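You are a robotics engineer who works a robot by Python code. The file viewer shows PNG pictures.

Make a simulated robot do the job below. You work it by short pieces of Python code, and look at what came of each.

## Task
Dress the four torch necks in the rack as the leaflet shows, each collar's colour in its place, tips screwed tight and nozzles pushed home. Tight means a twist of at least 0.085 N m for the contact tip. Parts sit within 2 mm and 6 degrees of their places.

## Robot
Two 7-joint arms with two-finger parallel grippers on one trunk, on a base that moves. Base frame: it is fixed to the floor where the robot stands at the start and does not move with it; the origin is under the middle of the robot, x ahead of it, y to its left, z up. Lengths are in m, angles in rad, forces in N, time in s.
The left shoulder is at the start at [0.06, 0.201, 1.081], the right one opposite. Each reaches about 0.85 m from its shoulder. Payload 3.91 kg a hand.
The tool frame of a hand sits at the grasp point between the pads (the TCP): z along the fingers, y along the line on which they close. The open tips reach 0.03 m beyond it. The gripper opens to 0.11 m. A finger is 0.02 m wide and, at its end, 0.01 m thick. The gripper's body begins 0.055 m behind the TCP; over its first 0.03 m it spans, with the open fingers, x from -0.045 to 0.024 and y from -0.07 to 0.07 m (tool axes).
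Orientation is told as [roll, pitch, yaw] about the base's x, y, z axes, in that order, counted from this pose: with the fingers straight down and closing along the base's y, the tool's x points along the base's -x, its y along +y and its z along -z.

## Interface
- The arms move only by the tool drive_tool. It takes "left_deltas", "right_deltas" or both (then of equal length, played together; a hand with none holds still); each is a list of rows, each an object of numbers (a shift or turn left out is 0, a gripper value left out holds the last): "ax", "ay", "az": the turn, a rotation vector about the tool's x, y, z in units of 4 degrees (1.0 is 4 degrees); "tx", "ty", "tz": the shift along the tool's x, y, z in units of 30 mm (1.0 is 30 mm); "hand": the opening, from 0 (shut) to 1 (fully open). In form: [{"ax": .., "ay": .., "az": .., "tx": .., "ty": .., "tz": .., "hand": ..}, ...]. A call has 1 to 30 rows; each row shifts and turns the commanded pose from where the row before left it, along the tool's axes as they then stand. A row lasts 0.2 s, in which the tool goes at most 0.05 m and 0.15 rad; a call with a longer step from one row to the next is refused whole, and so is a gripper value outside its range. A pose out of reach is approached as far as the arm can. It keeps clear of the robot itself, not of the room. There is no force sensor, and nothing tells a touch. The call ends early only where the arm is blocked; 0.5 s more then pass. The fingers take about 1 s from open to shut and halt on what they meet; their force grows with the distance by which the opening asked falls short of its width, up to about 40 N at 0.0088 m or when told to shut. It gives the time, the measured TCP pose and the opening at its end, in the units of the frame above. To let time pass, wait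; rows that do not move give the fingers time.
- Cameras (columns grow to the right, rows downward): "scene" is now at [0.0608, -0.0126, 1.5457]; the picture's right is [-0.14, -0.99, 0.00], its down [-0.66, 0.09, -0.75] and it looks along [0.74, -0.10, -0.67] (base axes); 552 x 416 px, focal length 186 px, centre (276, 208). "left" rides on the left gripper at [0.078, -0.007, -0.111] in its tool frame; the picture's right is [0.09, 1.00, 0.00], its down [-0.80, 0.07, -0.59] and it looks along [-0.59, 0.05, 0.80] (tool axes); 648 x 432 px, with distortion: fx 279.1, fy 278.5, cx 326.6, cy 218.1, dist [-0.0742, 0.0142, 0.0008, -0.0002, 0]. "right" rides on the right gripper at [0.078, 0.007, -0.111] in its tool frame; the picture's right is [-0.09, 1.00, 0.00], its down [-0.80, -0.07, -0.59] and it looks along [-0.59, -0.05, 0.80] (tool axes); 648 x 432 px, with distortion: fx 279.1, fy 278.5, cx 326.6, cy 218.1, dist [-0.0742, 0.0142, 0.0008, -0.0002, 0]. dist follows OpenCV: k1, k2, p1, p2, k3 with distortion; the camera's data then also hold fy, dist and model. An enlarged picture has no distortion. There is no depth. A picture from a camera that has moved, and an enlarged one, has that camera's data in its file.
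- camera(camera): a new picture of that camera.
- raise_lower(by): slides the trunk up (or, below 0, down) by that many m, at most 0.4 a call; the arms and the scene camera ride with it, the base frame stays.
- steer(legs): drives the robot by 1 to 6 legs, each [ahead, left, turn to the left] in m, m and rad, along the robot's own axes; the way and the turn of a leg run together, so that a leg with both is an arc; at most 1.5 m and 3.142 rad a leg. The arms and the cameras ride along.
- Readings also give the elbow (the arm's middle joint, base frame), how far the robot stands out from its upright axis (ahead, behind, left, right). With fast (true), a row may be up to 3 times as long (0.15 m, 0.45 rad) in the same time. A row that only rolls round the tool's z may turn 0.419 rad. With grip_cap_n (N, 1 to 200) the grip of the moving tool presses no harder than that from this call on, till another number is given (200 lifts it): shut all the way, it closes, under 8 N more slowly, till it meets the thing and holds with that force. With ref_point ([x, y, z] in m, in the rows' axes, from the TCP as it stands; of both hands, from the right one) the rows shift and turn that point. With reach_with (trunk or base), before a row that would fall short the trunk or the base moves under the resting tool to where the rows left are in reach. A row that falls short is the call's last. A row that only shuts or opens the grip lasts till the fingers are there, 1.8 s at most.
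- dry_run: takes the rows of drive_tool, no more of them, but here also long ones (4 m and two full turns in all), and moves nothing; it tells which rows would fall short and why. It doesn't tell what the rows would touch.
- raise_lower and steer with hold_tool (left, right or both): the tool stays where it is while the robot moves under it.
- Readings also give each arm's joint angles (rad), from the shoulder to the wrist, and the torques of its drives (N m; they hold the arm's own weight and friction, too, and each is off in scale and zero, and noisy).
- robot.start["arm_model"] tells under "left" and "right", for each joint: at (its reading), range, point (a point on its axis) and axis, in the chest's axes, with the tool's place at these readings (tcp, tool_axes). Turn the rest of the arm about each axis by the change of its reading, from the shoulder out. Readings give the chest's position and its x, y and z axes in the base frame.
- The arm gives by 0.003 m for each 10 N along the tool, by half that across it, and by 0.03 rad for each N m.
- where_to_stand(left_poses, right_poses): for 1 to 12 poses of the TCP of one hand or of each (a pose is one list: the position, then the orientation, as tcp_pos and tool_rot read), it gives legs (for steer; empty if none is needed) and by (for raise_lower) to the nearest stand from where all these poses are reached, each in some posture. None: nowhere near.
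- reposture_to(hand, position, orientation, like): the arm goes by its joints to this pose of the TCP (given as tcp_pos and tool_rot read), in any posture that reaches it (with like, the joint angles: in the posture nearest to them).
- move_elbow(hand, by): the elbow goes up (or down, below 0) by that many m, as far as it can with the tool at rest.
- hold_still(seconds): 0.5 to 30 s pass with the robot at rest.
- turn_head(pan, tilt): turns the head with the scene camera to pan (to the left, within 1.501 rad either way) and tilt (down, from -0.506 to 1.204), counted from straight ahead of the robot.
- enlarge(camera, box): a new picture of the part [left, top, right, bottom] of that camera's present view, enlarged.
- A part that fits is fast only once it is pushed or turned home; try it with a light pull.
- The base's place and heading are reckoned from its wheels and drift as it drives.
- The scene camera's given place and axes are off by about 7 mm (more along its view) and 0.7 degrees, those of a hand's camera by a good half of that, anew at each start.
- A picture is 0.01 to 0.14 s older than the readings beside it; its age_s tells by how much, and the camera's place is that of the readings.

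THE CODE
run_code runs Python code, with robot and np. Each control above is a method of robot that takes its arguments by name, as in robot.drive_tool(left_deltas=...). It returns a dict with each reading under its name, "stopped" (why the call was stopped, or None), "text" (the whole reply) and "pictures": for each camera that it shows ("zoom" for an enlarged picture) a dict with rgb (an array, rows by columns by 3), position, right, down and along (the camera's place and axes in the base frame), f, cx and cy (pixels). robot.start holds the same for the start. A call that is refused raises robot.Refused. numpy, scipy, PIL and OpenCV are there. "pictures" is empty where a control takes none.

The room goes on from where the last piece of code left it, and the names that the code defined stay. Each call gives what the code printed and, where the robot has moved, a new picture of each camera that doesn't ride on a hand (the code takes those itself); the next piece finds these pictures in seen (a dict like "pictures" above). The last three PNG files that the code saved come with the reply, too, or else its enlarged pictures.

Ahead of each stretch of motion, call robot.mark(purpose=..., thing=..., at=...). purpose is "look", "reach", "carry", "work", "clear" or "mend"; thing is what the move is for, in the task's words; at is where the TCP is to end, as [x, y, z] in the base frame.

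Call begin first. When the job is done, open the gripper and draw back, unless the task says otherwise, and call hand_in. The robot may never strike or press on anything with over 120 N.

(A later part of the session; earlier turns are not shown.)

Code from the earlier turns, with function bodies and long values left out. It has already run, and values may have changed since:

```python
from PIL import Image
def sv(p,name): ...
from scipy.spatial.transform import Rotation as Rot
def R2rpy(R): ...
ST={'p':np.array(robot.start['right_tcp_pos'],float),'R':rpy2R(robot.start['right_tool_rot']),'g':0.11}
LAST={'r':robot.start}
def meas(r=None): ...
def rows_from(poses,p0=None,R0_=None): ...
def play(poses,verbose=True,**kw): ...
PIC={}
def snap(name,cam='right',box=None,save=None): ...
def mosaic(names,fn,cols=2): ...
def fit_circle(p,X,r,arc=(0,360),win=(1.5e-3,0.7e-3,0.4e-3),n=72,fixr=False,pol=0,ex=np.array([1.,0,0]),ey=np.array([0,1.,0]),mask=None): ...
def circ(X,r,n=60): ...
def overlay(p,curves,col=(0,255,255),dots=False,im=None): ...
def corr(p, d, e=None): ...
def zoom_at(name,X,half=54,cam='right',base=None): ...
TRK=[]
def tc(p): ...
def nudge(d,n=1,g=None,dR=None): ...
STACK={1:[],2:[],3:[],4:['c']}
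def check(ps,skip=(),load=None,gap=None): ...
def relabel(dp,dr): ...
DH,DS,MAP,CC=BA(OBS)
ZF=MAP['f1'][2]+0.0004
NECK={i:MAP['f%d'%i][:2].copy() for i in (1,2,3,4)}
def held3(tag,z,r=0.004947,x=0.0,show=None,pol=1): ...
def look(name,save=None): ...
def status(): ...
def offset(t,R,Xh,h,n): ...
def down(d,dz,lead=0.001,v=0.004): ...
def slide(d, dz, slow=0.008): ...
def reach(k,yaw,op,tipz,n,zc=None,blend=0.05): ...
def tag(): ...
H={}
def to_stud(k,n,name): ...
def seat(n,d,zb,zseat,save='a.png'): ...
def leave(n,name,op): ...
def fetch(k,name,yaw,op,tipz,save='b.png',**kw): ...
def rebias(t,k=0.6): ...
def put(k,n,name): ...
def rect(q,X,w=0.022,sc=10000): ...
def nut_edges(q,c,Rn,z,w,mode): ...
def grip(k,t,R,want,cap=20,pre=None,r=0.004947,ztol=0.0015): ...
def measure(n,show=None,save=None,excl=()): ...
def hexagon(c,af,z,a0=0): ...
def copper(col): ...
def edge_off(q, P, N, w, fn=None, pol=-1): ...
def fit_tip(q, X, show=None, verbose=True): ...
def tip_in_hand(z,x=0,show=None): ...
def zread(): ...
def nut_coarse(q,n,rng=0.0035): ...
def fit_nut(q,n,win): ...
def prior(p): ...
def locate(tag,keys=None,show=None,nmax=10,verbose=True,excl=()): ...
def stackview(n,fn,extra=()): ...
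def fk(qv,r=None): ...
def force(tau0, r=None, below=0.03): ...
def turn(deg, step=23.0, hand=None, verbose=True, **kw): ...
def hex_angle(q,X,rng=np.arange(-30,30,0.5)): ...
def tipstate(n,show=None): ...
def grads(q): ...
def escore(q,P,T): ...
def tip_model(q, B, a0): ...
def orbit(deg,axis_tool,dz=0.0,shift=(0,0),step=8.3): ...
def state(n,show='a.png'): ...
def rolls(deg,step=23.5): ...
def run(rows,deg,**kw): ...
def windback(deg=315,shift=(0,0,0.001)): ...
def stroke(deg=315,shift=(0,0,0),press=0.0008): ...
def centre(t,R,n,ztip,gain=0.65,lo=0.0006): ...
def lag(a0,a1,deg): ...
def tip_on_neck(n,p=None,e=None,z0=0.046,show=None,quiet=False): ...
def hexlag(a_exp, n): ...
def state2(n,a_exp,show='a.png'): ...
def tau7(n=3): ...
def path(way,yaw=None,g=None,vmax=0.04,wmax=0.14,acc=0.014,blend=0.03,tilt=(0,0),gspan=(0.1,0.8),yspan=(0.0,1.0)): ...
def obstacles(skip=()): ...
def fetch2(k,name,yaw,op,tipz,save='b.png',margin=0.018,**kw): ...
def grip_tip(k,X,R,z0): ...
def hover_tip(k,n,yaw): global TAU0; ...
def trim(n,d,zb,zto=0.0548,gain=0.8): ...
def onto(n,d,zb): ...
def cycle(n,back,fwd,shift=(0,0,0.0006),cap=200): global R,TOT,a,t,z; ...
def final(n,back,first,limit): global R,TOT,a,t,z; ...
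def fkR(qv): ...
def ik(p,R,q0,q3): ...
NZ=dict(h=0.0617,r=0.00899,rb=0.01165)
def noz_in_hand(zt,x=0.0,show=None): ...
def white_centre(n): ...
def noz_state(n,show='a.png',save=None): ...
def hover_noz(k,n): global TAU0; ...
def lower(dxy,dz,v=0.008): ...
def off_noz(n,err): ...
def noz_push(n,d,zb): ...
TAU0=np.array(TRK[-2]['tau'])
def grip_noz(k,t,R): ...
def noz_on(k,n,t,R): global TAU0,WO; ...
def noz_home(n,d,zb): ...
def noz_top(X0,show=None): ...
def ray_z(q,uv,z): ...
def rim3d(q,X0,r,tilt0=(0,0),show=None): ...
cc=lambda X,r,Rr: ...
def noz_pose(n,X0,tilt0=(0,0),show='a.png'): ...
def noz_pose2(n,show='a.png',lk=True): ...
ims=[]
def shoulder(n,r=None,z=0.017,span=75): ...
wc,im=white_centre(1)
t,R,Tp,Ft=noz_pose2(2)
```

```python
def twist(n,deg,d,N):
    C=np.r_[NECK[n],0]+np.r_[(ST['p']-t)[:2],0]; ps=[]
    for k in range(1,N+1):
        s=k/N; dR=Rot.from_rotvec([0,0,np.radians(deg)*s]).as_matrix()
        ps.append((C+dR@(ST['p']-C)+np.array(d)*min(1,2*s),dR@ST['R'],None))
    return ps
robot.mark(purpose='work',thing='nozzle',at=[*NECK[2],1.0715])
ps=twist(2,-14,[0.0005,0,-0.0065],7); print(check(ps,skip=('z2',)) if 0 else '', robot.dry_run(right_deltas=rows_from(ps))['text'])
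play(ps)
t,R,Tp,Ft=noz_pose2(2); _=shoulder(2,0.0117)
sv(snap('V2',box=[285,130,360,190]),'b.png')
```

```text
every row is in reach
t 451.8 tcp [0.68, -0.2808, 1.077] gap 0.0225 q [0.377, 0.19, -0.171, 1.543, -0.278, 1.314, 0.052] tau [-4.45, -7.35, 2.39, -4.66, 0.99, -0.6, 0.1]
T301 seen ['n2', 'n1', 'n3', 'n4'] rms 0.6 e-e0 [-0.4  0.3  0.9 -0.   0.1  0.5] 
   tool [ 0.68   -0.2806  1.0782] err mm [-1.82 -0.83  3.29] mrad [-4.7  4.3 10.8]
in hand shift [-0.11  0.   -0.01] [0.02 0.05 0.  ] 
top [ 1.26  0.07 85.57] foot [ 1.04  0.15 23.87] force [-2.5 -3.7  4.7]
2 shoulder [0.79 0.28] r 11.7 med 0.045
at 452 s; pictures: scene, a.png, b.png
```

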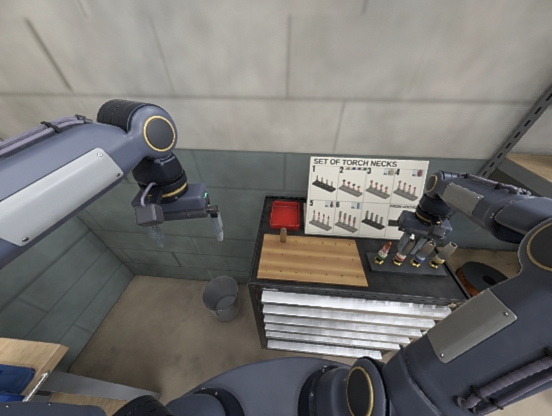

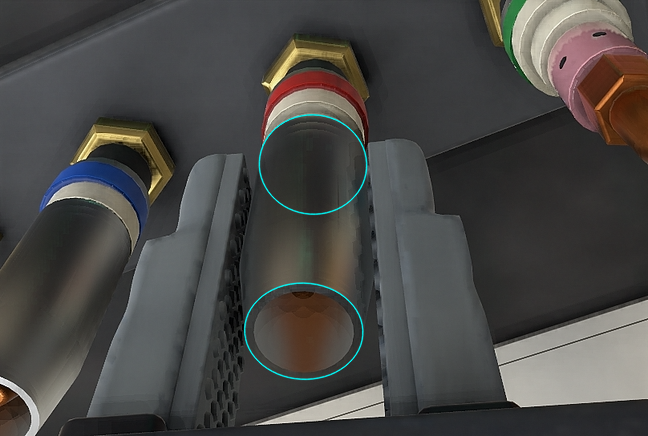

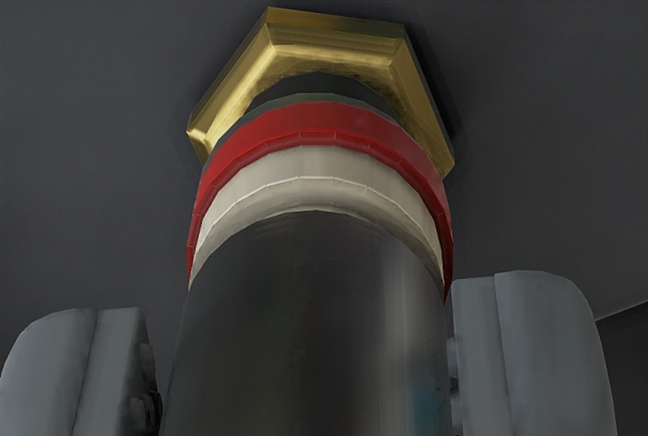

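```python
robot.mark(purpose='work',thing='nozzle',at=[*NECK[2],1.0715])
L=0.0069+0.0075-0.0033
play([x for k,z_ in enumerate([0.002,0.005,0.0075,0.0095,L]) for x in nudge([-0.0013*min(1,(k+1)/2),-0.0005*min(1,(k+1)/2),-z_])])
t,R,Tp,Ft=noz_pose2(2); _=shoulder(2,0.0117)
sv(snap('V2',box=[285,130,360,190]),'b.png')
```

```text
t 452.9 tcp [0.6789, -0.2811, 1.0708] gap 0.0225 q [0.38, 0.194, -0.175, 1.559, -0.278, 1.288, 0.061] tau [-1.94, -3.74, 1.23, -1.97, 0.64, -0.59, -0.03]
T303 seen ['n2', 'n3', 'n1', 'n4'] rms 0.64 e-e0 [-0.1  0.9  1.1  0.3 -0.1  0.7] 
   tool [ 0.6796 -0.2806  1.0718] err mm [-0.87 -0.35  7.95] mrad [-6.5 -1.4 -0.4]
in hand shift [-0.11 -0.01 -0.01] [0.37 0.29 0.03] 
top [ 0.82  0.07 79.13] foot [ 0.67  0.36 17.43] force [-1.6 -2.4 15.1]
2 shoulder [0.75 0.19] r 11.7 med 0.034
at 453 s; pictures: scene, a.png, b.png
```

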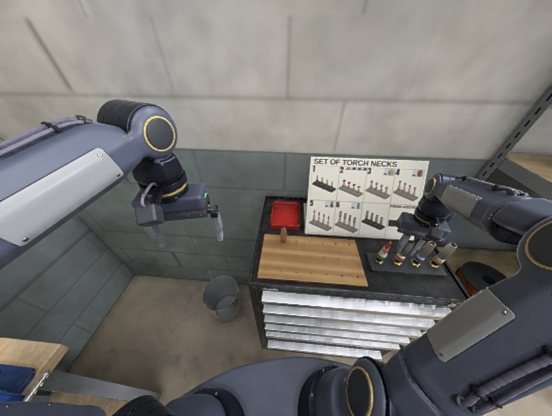

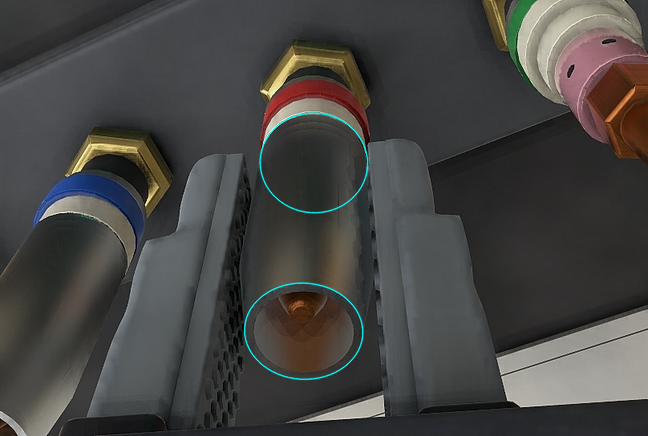

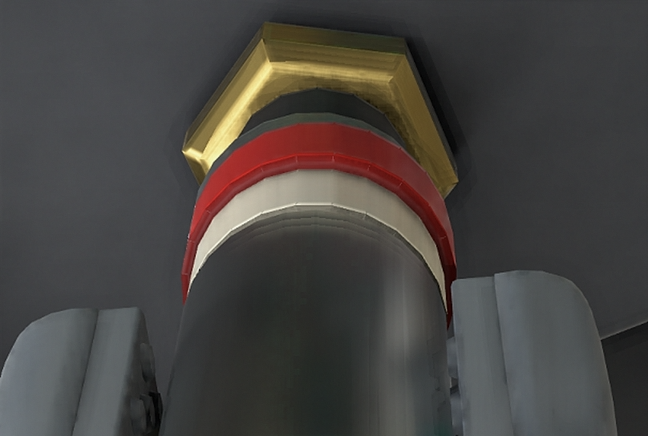

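```python
ST['yaw']=float(R2rpy(ST['R'])[2]); print(np.degrees(R2rpy(ST['R'])))
off_noz(2,0.007)
t,R=fetch2('z1','nozzle',0,0.036,0.020,blend=0.03,margin=0.026)
```

```text
[  0.2909   4.2668 -13.9892]
18 rows; clearance {'n2': 3.0, 'peg': 22.2, 'n1': 32.0}
t 458.2 tcp [0.7186, 0.1146, 1.0144] gap 0.0347 q [-0.216, 0.698, 0.147, 1.433, -0.464, 1.183, 0.845] tau [-5.05, -13.28, 2.48, -4.86, -0.01, -0.1, -0.03]
T305 seen [] rms None e-e0 [0. 0. 0. 0. 0. 0.] 
   tool [0.7183 0.1139 1.014 ] err mm [-2.27  0.93 -1.85] mrad [-6.   3.2 -2.9]
   part top in tool mm [ -2.2315  -1.0062 -13.5052]
at 458 s; pictures: scene, b.png
```

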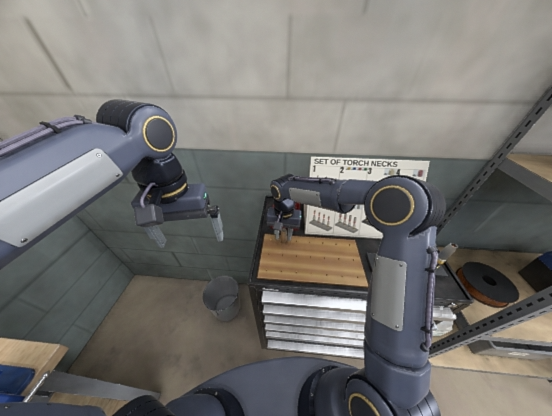

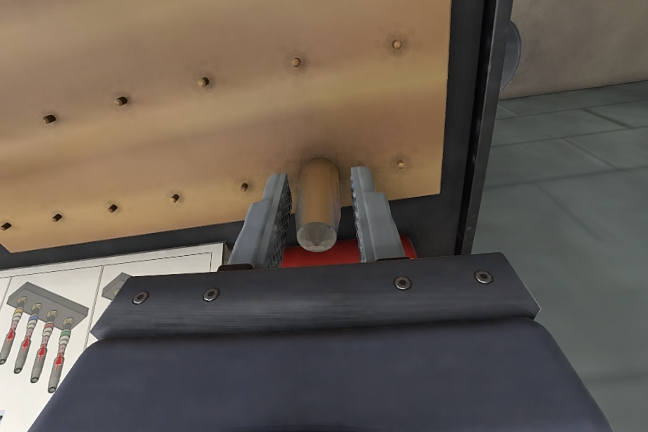

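```python
zt=float(t[2]-MAP['z1'][2]); Xt,Xb=noz_in_hand(zt,float((R.T@(MAP['z1']-t))[0]),show='a.png')
```

```text
nozzle top [ -1.61  -1.25 -13.5 ] r 8.87 by size [ -2.74  -1.42 -12.18] foot [-2.4  -0.94 48.2 ] med 0.014 0.023
at 458 s; pictures: a.png
```

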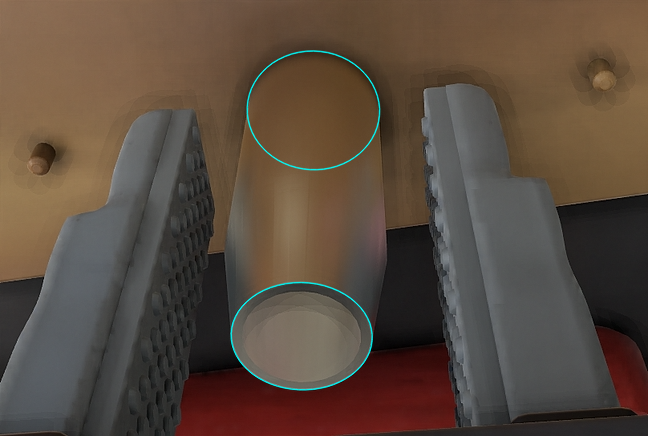

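```python
def pose_in_hand(X0,show=None):
    # top rim (centre and size) and foot arc together, nozzle taken as nearly parallel to the fingers
    g=tag(); q=tc(snap(g+'_z',box=[233,144,413,264]))
    fo=fit_circle(q,X0,NZ['r'],win=(1.5e-3,0.7e-3,0.35e-3),fixr=True); fo=fit_circle(q,fo['X'],NZ['r'],win=(0.4e-3,0.3e-3))
    o=q['position']; Xs=o+(fo['X']-o)*NZ['r']/fo['r']
    fb=fit_circle(q,Xs+[0,0,NZ['h']],NZ['rb'],arc=(-55,65),win=(1.2e-3,0.6e-3,0.35e-3),fixr=True)
    print('top by size',np.round(Xs*1e3,2),'foot',np.round(fb['X']*1e3,2),'med',round(fo['med'],3),round(fb['med'],3))
    if show: Image.fromarray(overlay(q,[circ(Xs,NZ['r']),circ(fb['X'],NZ['rb'])])).save(show)
    return Xs,fb['X']
d=R@np.array([-0.0016,-0.0006,0]); ps=nudge(d,g=0.031); ps.append((ps[-1][0],ps[-1][1],0.0)); play(ps,grip_cap_n=200)
g=tag(); look(g); Xs,Xb=pose_in_hand(np.array([-0.0008,-0.0003,-0.0122]),'c.png')
H.update(k='z1',zt=float(Xs[2]),X=Xs,h=NZ['h']); print(H)
assert abs(Xs[2]+0.0122)<0.003 and np.linalg.norm((Xs-Xb)[:2])<0.0015
d,zb,Xt,Xb=hover_noz('z1',1)
wc,im=white_centre(1); Image.fromarray(im).save('c.png'); _=shoulder(1,0.0117)
```

```text
t 458.9 tcp [0.7214, 0.1145, 1.0152] gap 0.0227 q [-0.213, 0.702, 0.148, 1.422, -0.464, 1.189, 0.831] tau [-5.45, -13.48, 2.48, -4.46, 0.03, -0.04, 0.03]
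top by size [ -0.55  -0.35 -11.68] foot [-0.83 -0.1  50.02] med 0.015 0.019
{'k': 'z1', 'zt': -0.011683694028877561, 'X': array([-0.0006, -0.0004, -0.0117]), 'h': 0.0617, 'w': 0.4}
15 rows; clearance {'peg': -5.4, 'n2': 31.9}
t 462.2 tcp [0.672, -0.2176, 1.1374] gap 0.0227 q [0.26, 0.066, -0.044, 1.58, -0.342, 1.4, 0.026] tau [-2.8, -8.34, 1.99, -5.53, -0.11, -0.08, 0.05]
T309 seen ['n1', 'n2', 'n3', 'n4'] rms 0.57 e-e0 [-0.7 -0.9 -0.2 -0.2  0.6 -1.3] 
   tool [ 0.6716 -0.2194  1.1365] err mm [-2.06  1.54  0.91] mrad [-6.5  6.3  5.9]
nozzle top [ -0.58  -0.34 -11.68] r 8.97 by size [ -0.73  -0.36 -11.51] foot [-0.86 -0.12 50.02] med 0.015 0.018
   foot over flange mm 78.91 to go xy mm [ 2.07 -1.46] force [-0. -0. -0.]
   insulator off pin mm [-0.49  0.18] 0.042
1 shoulder [-0.14 -0.09] r 11.7 med 0.02
at 462 s; pictures: scene, b.png, a.png, c.png
```

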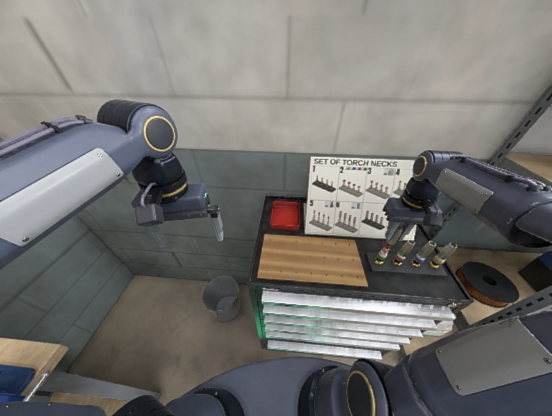

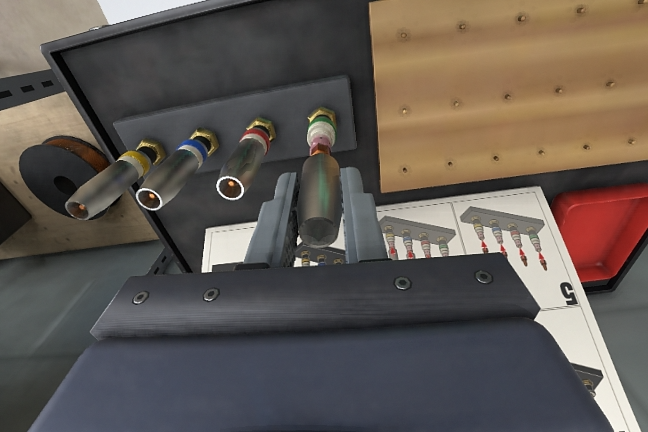

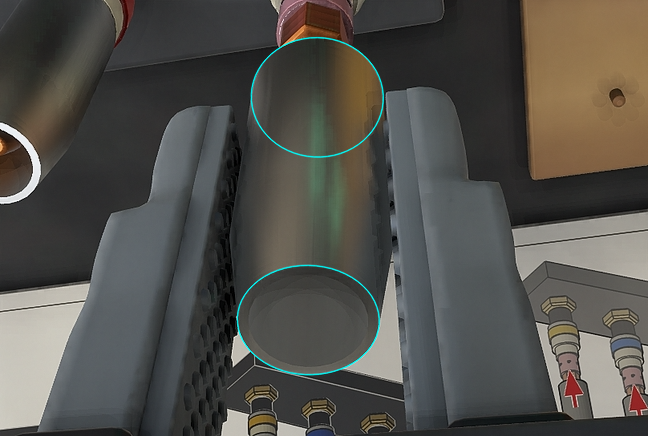

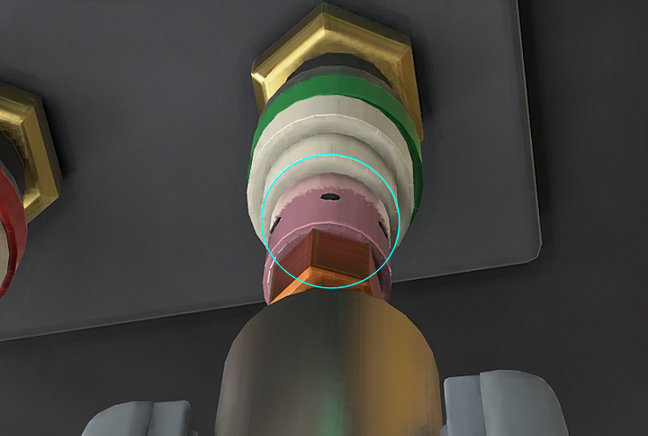

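```python
WO=np.array([-0.0003,0.00005])
lower((d+WO)*0.6,zb-ZF-0.0485); d,zb,Xt,Xb=noz_state(1)
TAU0=np.array(LAST['r']['right_joint torques']); print('off the insulator mm',np.round((d+WO)*1e3,2))
```

```text
t 463.9 tcp [0.6717, -0.2201, 1.1069] gap 0.0227 q [0.279, 0.087, -0.061, 1.646, -0.342, 1.306, 0.021] tau [-2.94, -7.95, 2.02, -5.76, -0.13, 0.08, 0.05]
T313 seen ['n1', 'n2', 'n3', 'n4'] rms 0.44 e-e0 [-0.1 -0.6  0.  -0.2  0.1 -0.4] 
   tool [ 0.6719 -0.2217  1.1067] err mm [-2.84  0.06  1.56] mrad [-5.1  4.7  4.6]
nozzle top [ -0.57  -0.31 -11.68] r 8.97 by size [ -0.76  -0.34 -11.46] foot [-0.84 -0.09 50.02] med 0.013 0.025
   foot over flange mm 49.15 to go xy mm [1.73 0.77] force [ 0.5  0.1 -0.6]
off the insulator mm [1.43 0.82]
at 464 s; pictures: scene, a.png
```

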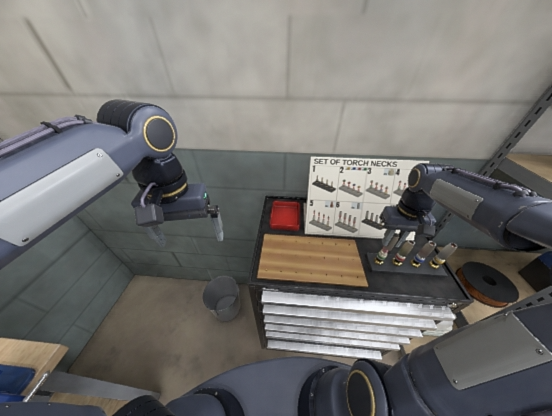

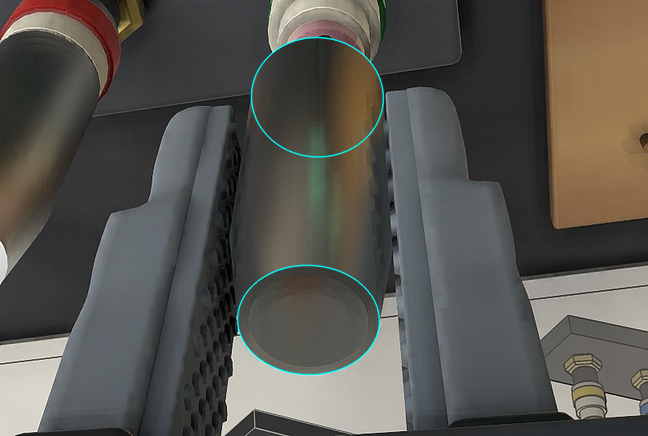

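```python
lower((d+WO)*[0.45,0.5],zb-ZF-0.0385,v=0.005); d,zb,Xt,Xb=noz_state(1); print('off the insulator mm',np.round((d+WO)*1e3,2))
```

```text
t 465.0 tcp [0.6727, -0.2197, 1.0962] gap 0.0227 q [0.284, 0.099, -0.065, 1.662, -0.342, 1.276, 0.023] tau [-1.87, -6.85, 1.21, -4.81, -0.17, -0.28, 0.01]
T315 seen ['n1', 'n2', 'n3', 'n4'] rms 0.51 e-e0 [-0.3 -0.   0.7 -0.2  0.  -0.5] 
   tool [ 0.6736 -0.2209  1.0971] err mm [-1.79  0.44  2.52] mrad [-5.   4.4  4.9]
nozzle top [ -0.57  -0.31 -11.68] r 8.97 by size [ -0.77  -0.33 -11.44] foot [-0.85 -0.08 50.02] med 0.013 0.019
   foot over flange mm 39.46 to go xy mm [ 0.   -0.03] force [-1.3  0.4  5. ]
off the insulator mm [-0.3   0.02]
at 465 s; pictures: scene, a.png
```

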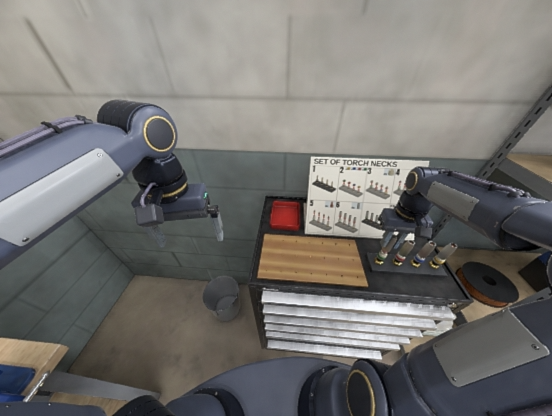

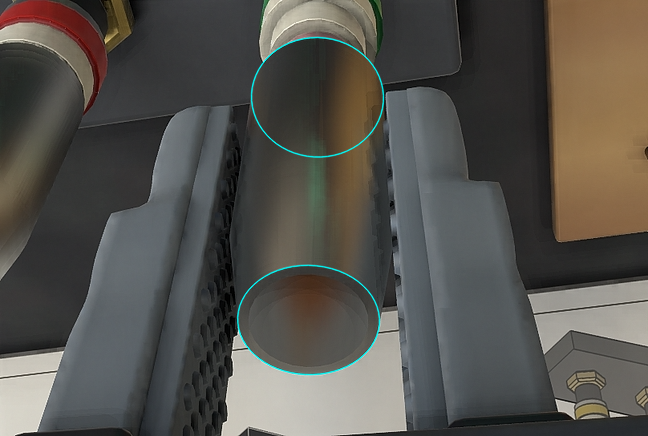

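```python
robot.mark(purpose='work',thing='nozzle',at=[*NECK[1],ZF+0.017+H['zt']+NZ['h']])
play([x for z_ in [0.001,0.004,0.007,0.010,0.013,0.0155,0.0175,0.019] for x in nudge([-0.0004,0,-z_])])
d,zb,Xt,Xb=noz_state(1)
```

```text
t 466.8 tcp [0.6739, -0.2197, 1.0832] gap 0.0226 q [0.291, 0.115, -0.072, 1.688, -0.346, 1.23, 0.024] tau [-0.86, -1.73, -0.03, -0.43, -0.03, -0.42, 0.02]
T317 seen ['n1', 'n2', 'n3', 'n4'] rms 0.45 e-e0 [-0.2 -0.5  0.9 -0.6 -0.1 -0.2] 
   tool [ 0.6738 -0.2208  1.0843] err mm [-1.18  0.59  8.76] mrad [-6.  -0.4  4.3]
nozzle top [ -0.66  -0.3  -11.68] r 8.98 by size [ -0.76  -0.32 -11.56] foot [-0.89 -0.23 50.02] med 0.011 0.018
   foot over flange mm 26.7 to go xy mm [-0.48  0.01] force [-1.8 -0.2 20.4]
at 467 s; pictures: scene, a.png
```

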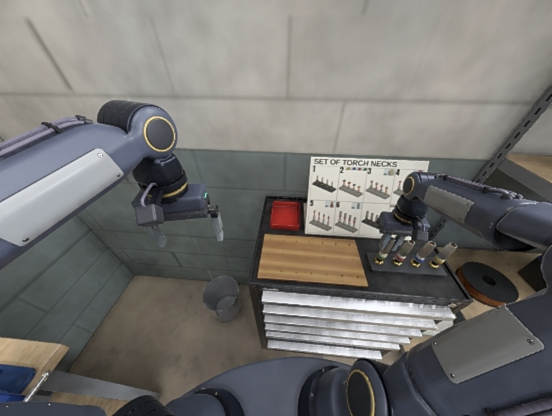

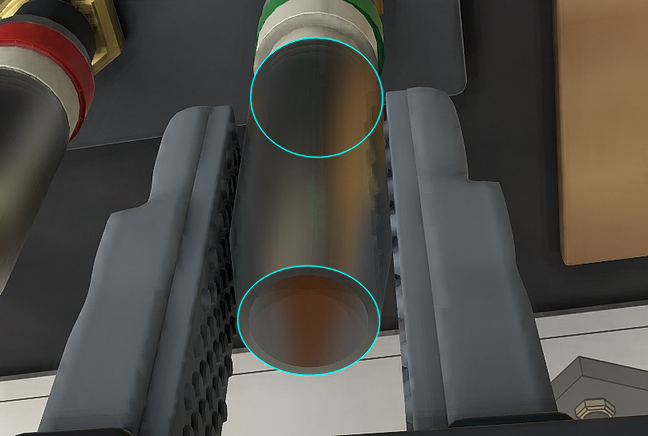

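```python
t,R=PIC['cur']['t'],PIC['cur']['Rt']
robot.mark(purpose='work',thing='nozzle',at=[*NECK[1],ZF+0.017+H['zt']+NZ['h']])
ps=twist(1,-12,[-0.0018,0,0.003],6); print(robot.dry_run(right_deltas=rows_from(ps))['text'])
play(ps); ST['yaw']=float(R2rpy(ST['R'])[2])
d,zb,Xt,Xb=noz_state(1)
```

```text
every row is in reach
t 468.3 tcp [0.6725, -0.2205, 1.0831] gap 0.0224 q [0.279, 0.103, -0.086, 1.703, -0.342, 1.213, 0.229] tau [-1.61, -5.58, 0.84, -2.82, 0.31, 0.68, 0.07]
T319 seen ['n1', 'n2', 'n3', 'n4'] rms 0.19 e-e0 [-0.3 -0.2 -0.4 -0.   0.3  0.2] 
   tool [ 0.6732 -0.2208  1.0825] err mm [-0.14  0.51  3.98] mrad [ -4.  -10.9  10. ]
nozzle top [ -1.18  -0.62 -11.68] r 8.97 by size [ -1.38  -0.65 -11.45] foot [-1.18 -0.37 50.02] med 0.065 0.012
   foot over flange mm 24.94 to go xy mm [-0.55  0.28] force [ 2.4 -1.4  7.6]
at 468 s; pictures: scene, a.png
```

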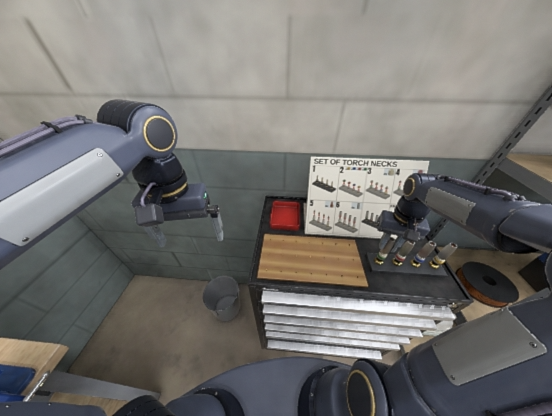

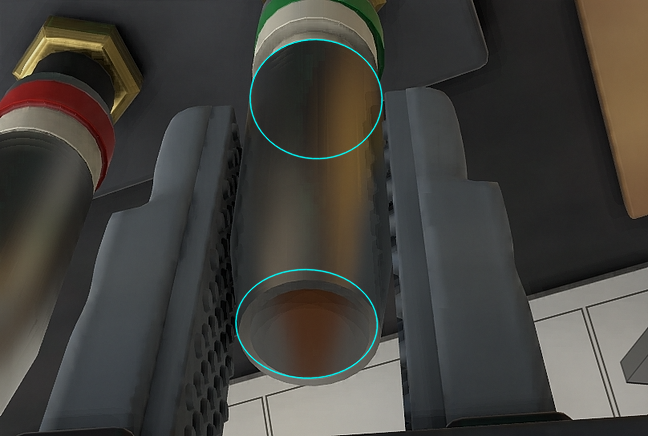

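```python
q=tc(snap('V3',box=[275,195,365,260]))
f=fit_circle(q,np.array([-0.0026,-0.0005,-0.0117]),NZ['r'],win=(0.7e-3,0.4e-3),fixr=True); print(f['X']*1e3,f['med'])
Xr,Rr=rim3d(q,f['X'],NZ['r']); Xb=Xr+Rr[:,2]*NZ['h']
Image.fromarray(overlay(q,[cc(Xr,NZ['r'],Rr)])).save('c.png')
t,R,Tp,Ft=noz_pose2(1); _=shoulder(1,0.0117); sv(snap('V2',box=[285,130,360,190]),'b.png')
```

```text
[ -2.7757  -0.375  -11.7   ] 0.04233301973899893
rim [ -2.15  -0.29 -12.46] tilt deg [0.  1.3] med 0.014
T321 seen ['n1', 'n2', 'n3', 'n4'] rms 0.18 e-e0 [-0.3 -0.2 -0.4 -0.   0.3  0.2] 
   tool [ 0.6732 -0.2208  1.0825] err mm [-0.14  0.51  3.98] mrad [ -4.  -10.9  10. ]
in hand shift [ 0.1  -0.01 -0.  ] [ 0.03  0.03 -0.  ] 
top [ 0.74 -0.13 87.43] foot [ 0.1  -0.08 25.73] force [ 2.4 -1.4  7.6]
1 shoulder [ 0.06 -0.17] r 11.7 med 0.042
at 468 s; pictures: c.png, a.png, b.png
```

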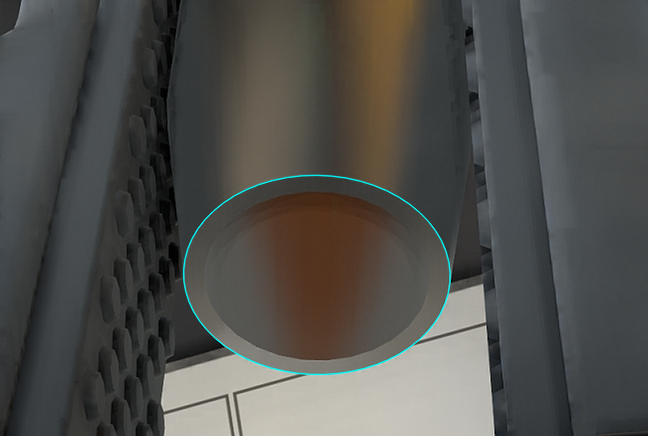

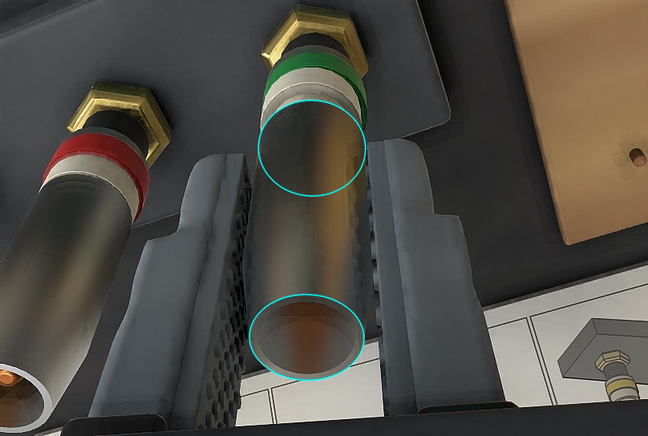

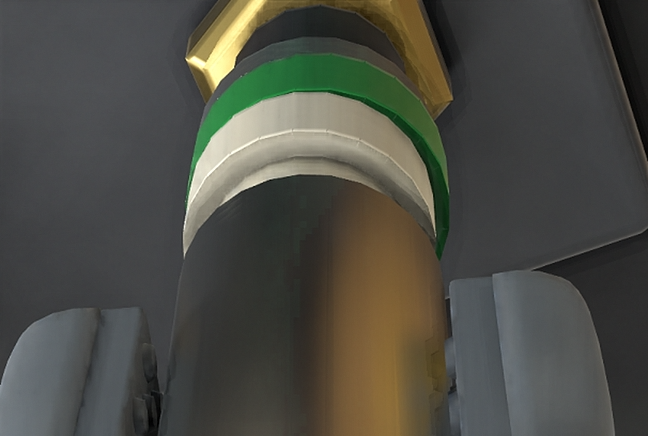

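```python
robot.mark(purpose='work',thing='nozzle',at=[*NECK[1],1.0738])
z0=LAST['r']['right_tcp_pos'][2] if 'right_tcp_pos' in LAST['r'] else meas()[0][2]
play(nudge([0.0004,0,-0.002])+nudge([0.0006,0,-0.0045]))
z1=meas()[0][2]; print('slid mm',(z0-z1)*1e3,force(TAU0,below=0.05))
if z0-z1>0.002:
    play([x for z_ in [0.0025,0.005,0.0068,0.008] for x in nudge([0,0,-z_])])
t,R,Tp,Ft=noz_pose2(1); sv(snap('V2',box=[285,130,360,190]),'b.png')
```

```text
t 469.1 tcp [0.6725, -0.2205, 1.0793] gap 0.0224 q [0.283, 0.106, -0.089, 1.71, -0.34, 1.204, 0.227] tau [-1.08, -4.79, 0.41, -2.55, -0.17, 0.37, 0.01]
slid mm 3.8000000000000256 [ 1.1  0.4 10.5]
t 470.0 tcp [0.6711, -0.2205, 1.0739] gap 0.0224 q [0.286, 0.112, -0.091, 1.719, -0.342, 1.185, 0.229] tau [-0.52, -2.73, -0.28, -0.18, -0.14, -0.09, 0.04]
T323 seen ['n1', 'n2', 'n3', 'n4'] rms 0.16 e-e0 [ 0.1  0.3  0.2  0.1 -0.1 -0.1] 
   tool [ 0.6722 -0.2209  1.074 ] err mm [-1.69  0.4   7.98] mrad [ -3.9 -12.    6. ]
in hand shift [ 0.08 -0.01 -0.  ] [ 0.01  0.   -0.  ] 
top [-0.21 -0.26 78.93] foot [-0.79 -0.22 17.23] force [-0.6  0.3 19.4]
at 470 s; pictures: scene, a.png, b.png
```

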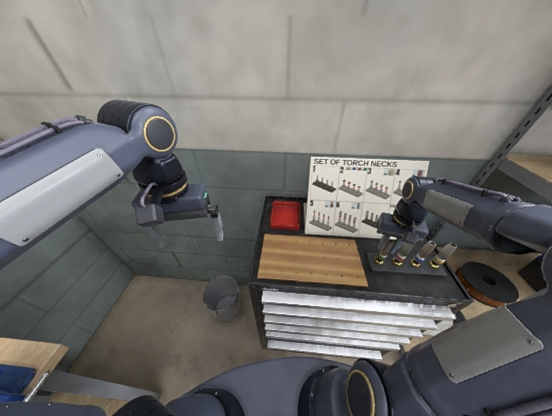

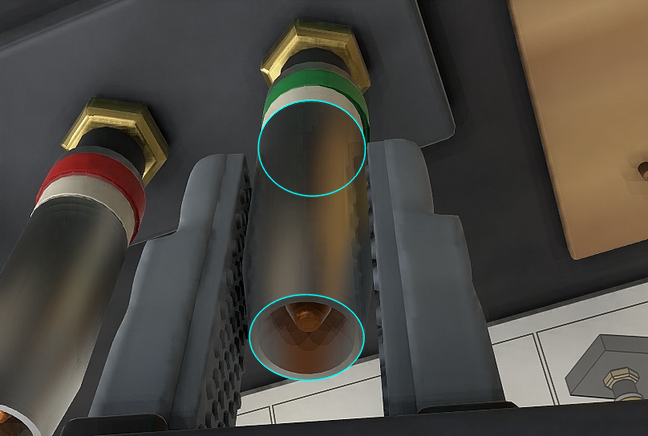

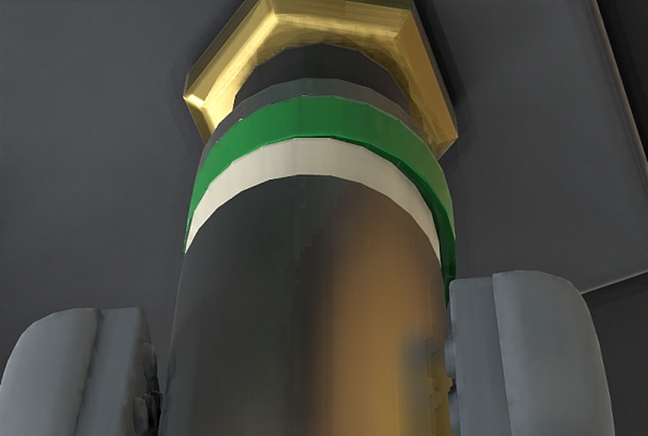

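```python
goal=np.array([0.645,-0.28,1.215])
robot.mark(purpose='clear',thing='nozzle',at=list(goal))
ps=nudge([0,0,0.0035])+nudge([0,0,0.007]); ps.append((ps[-1][0],ps[-1][1],0.036)); play(ps,verbose=False); STACK[1].append('z')
p=ST['p']; ps=path([(p[0],p[1],1.165),goal],yaw=0,yspan=(0.25,1.0),g=0.06,gspan=(0.45,0.95),blend=0.03)
c=check(ps); print(len(ps),c,robot.dry_run(right_deltas=rows_from(ps))['text']); assert min(c.values())>2
play(ps); ST['yaw']=ST['yaw_next']
g=tag(); look(g,'a.png'); t,R=locate(g)
ims=[]
for n in (4,3,2,1): ims.append(np.asarray(zoom_at('F%d'%n,np.r_[NECK[n],ZF+0.04])['rgb']).astype(np.uint8))
mosaic(ims,'b.png',2)
```

```text
8 {'n1': 6.3} every row is in reach
t 473.8 tcp [0.6432, -0.2775, 1.2155] gap 0.0602 q [0.291, -0.021, -0.11, 1.381, -0.328, 1.637, -0.159] tau [-1.64, -6.38, 1.59, -6.0, 0.06, 0.07, -0.04]
T324 seen ['n2', 'n1', 'n3', 'n4'] rms 0.32 e-e0 [-0.5 -0.4 -0.5 -0.4  0.7 -0.3] 
   tool [ 0.6431 -0.2784  1.2147] err mm [-1.92  1.55 -0.31] mrad [-2.9  2.2  4. ]
at 474 s; pictures: scene, a.png, b.png
```

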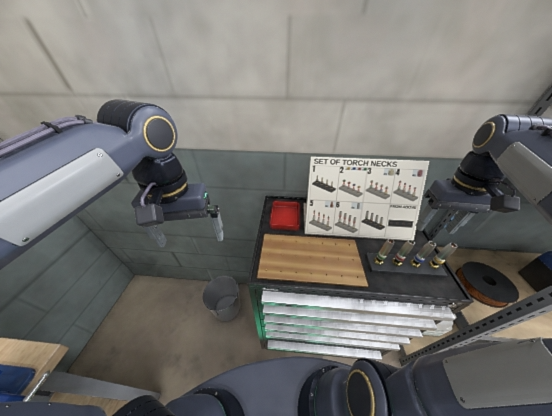

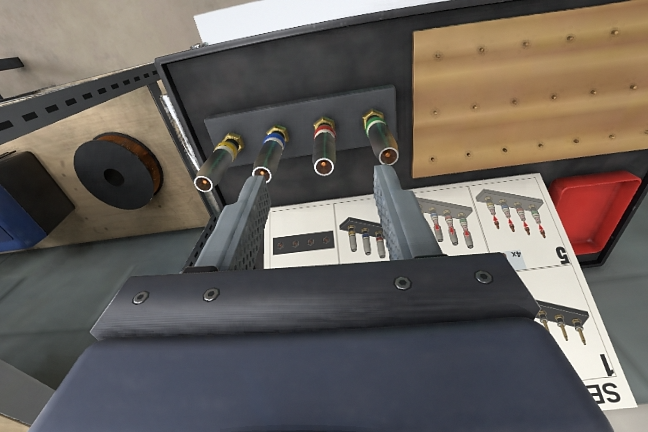

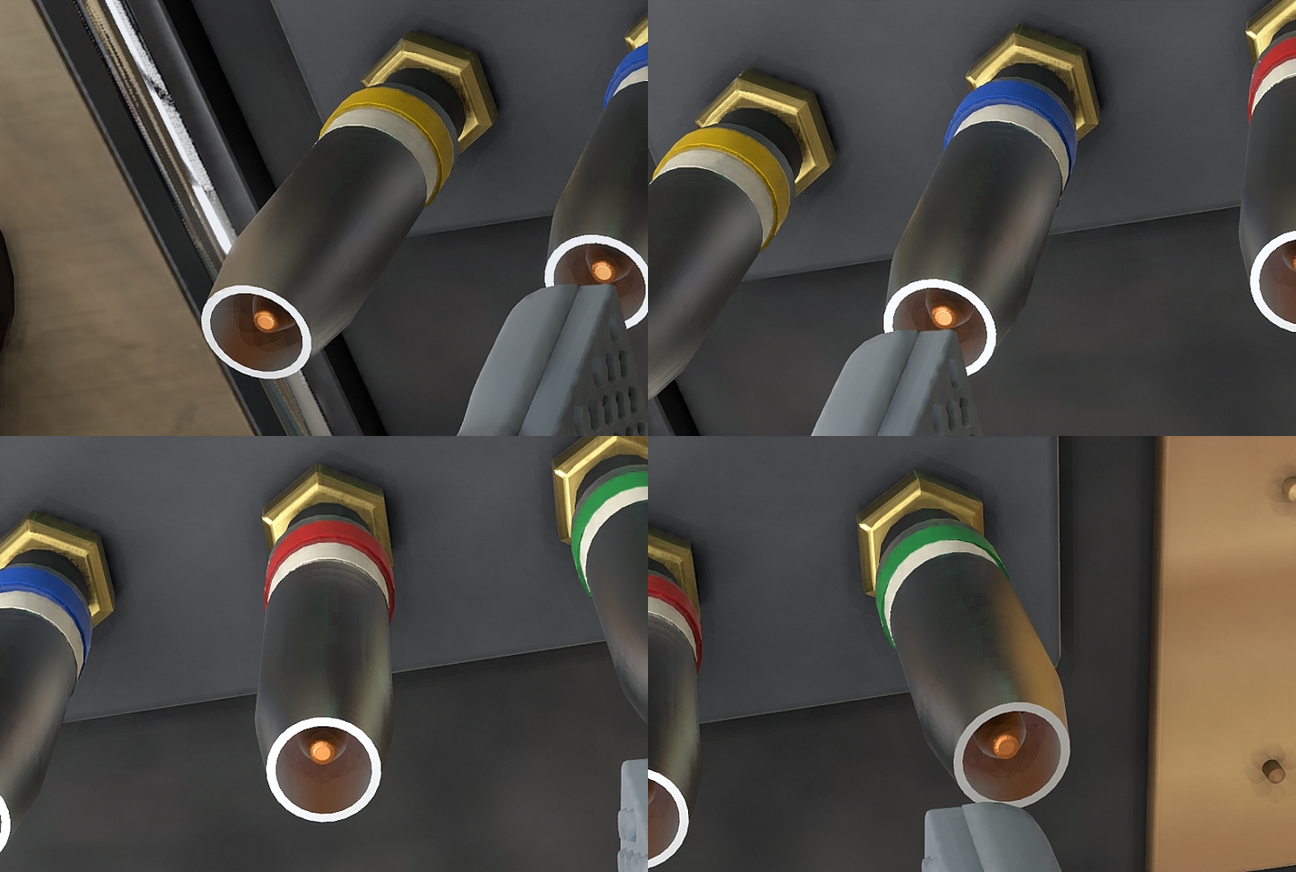

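```python
e=PIC['cur']['e']
for n in (1,2,3,4):
    X=np.r_[NECK[n],ZF+0.0789]; q=corr(zoom_at('G%d'%n,X),DH,e); d=X-q['position']; az=np.degrees(np.arctan2(d[1],d[0]))
    f=fit_circle(q,X,NZ['r'],arc=(az+75,az+285) if n==3 else (0,360),win=(0.9e-3,0.5e-3,0.3e-3),pol=-1)
    o=q['position']; Xs=o+(f['X']-o)*NZ['r']/f['r']
    print(n,'top off axis mm (at 78.9)',np.round((f['X']-X)[:2]*1e3,2),'r',round(f['r']*1e3,2),'med',round(f['med'],3)); _=shoulder(n,0.01165)
sv(snap('L',cam='scene',box=[300,148,436,244]),'a.png')
sv(snap('L2',cam='scene',box=[362,222,470,290]),'b.png')
sv(snap('L3',cam='scene',box=[332,160,372,195]),'c.png')
```

```text
1 top off axis mm (at 78.9) [0.19 0.22] r 8.98 med 0.009
1 shoulder [-0.4   0.19] r 11.65 med 0.014
2 top off axis mm (at 78.9) [ 1.36 -0.  ] r 9.01 med 0.012
2 shoulder [1.01 0.26] r 11.65 med 0.025
3 top off axis mm (at 78.9) [ 0.21 -0.29] r 9.01 med 0.012
3 shoulder [ 0.59 -0.18] r 11.65 med 0.028
4 top off axis mm (at 78.9) [-0.07 -0.68] r 9.0 med 0.013
4 shoulder [ 0.17 -0.76] r 11.65 med 0.016
at 474 s; pictures: a.png, b.png, c.png
```

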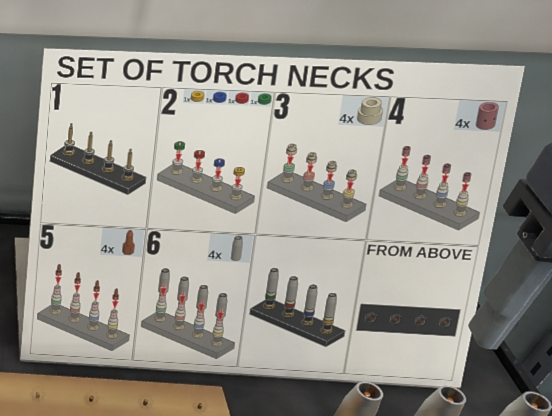

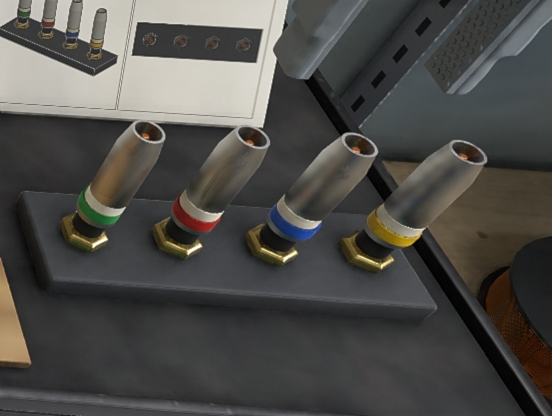

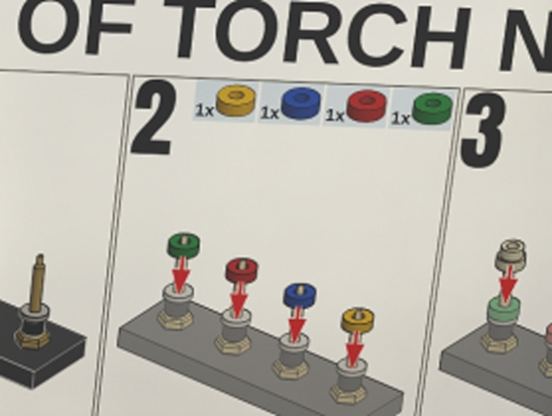

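Request:
hand_in()

```text
Handed in.
```

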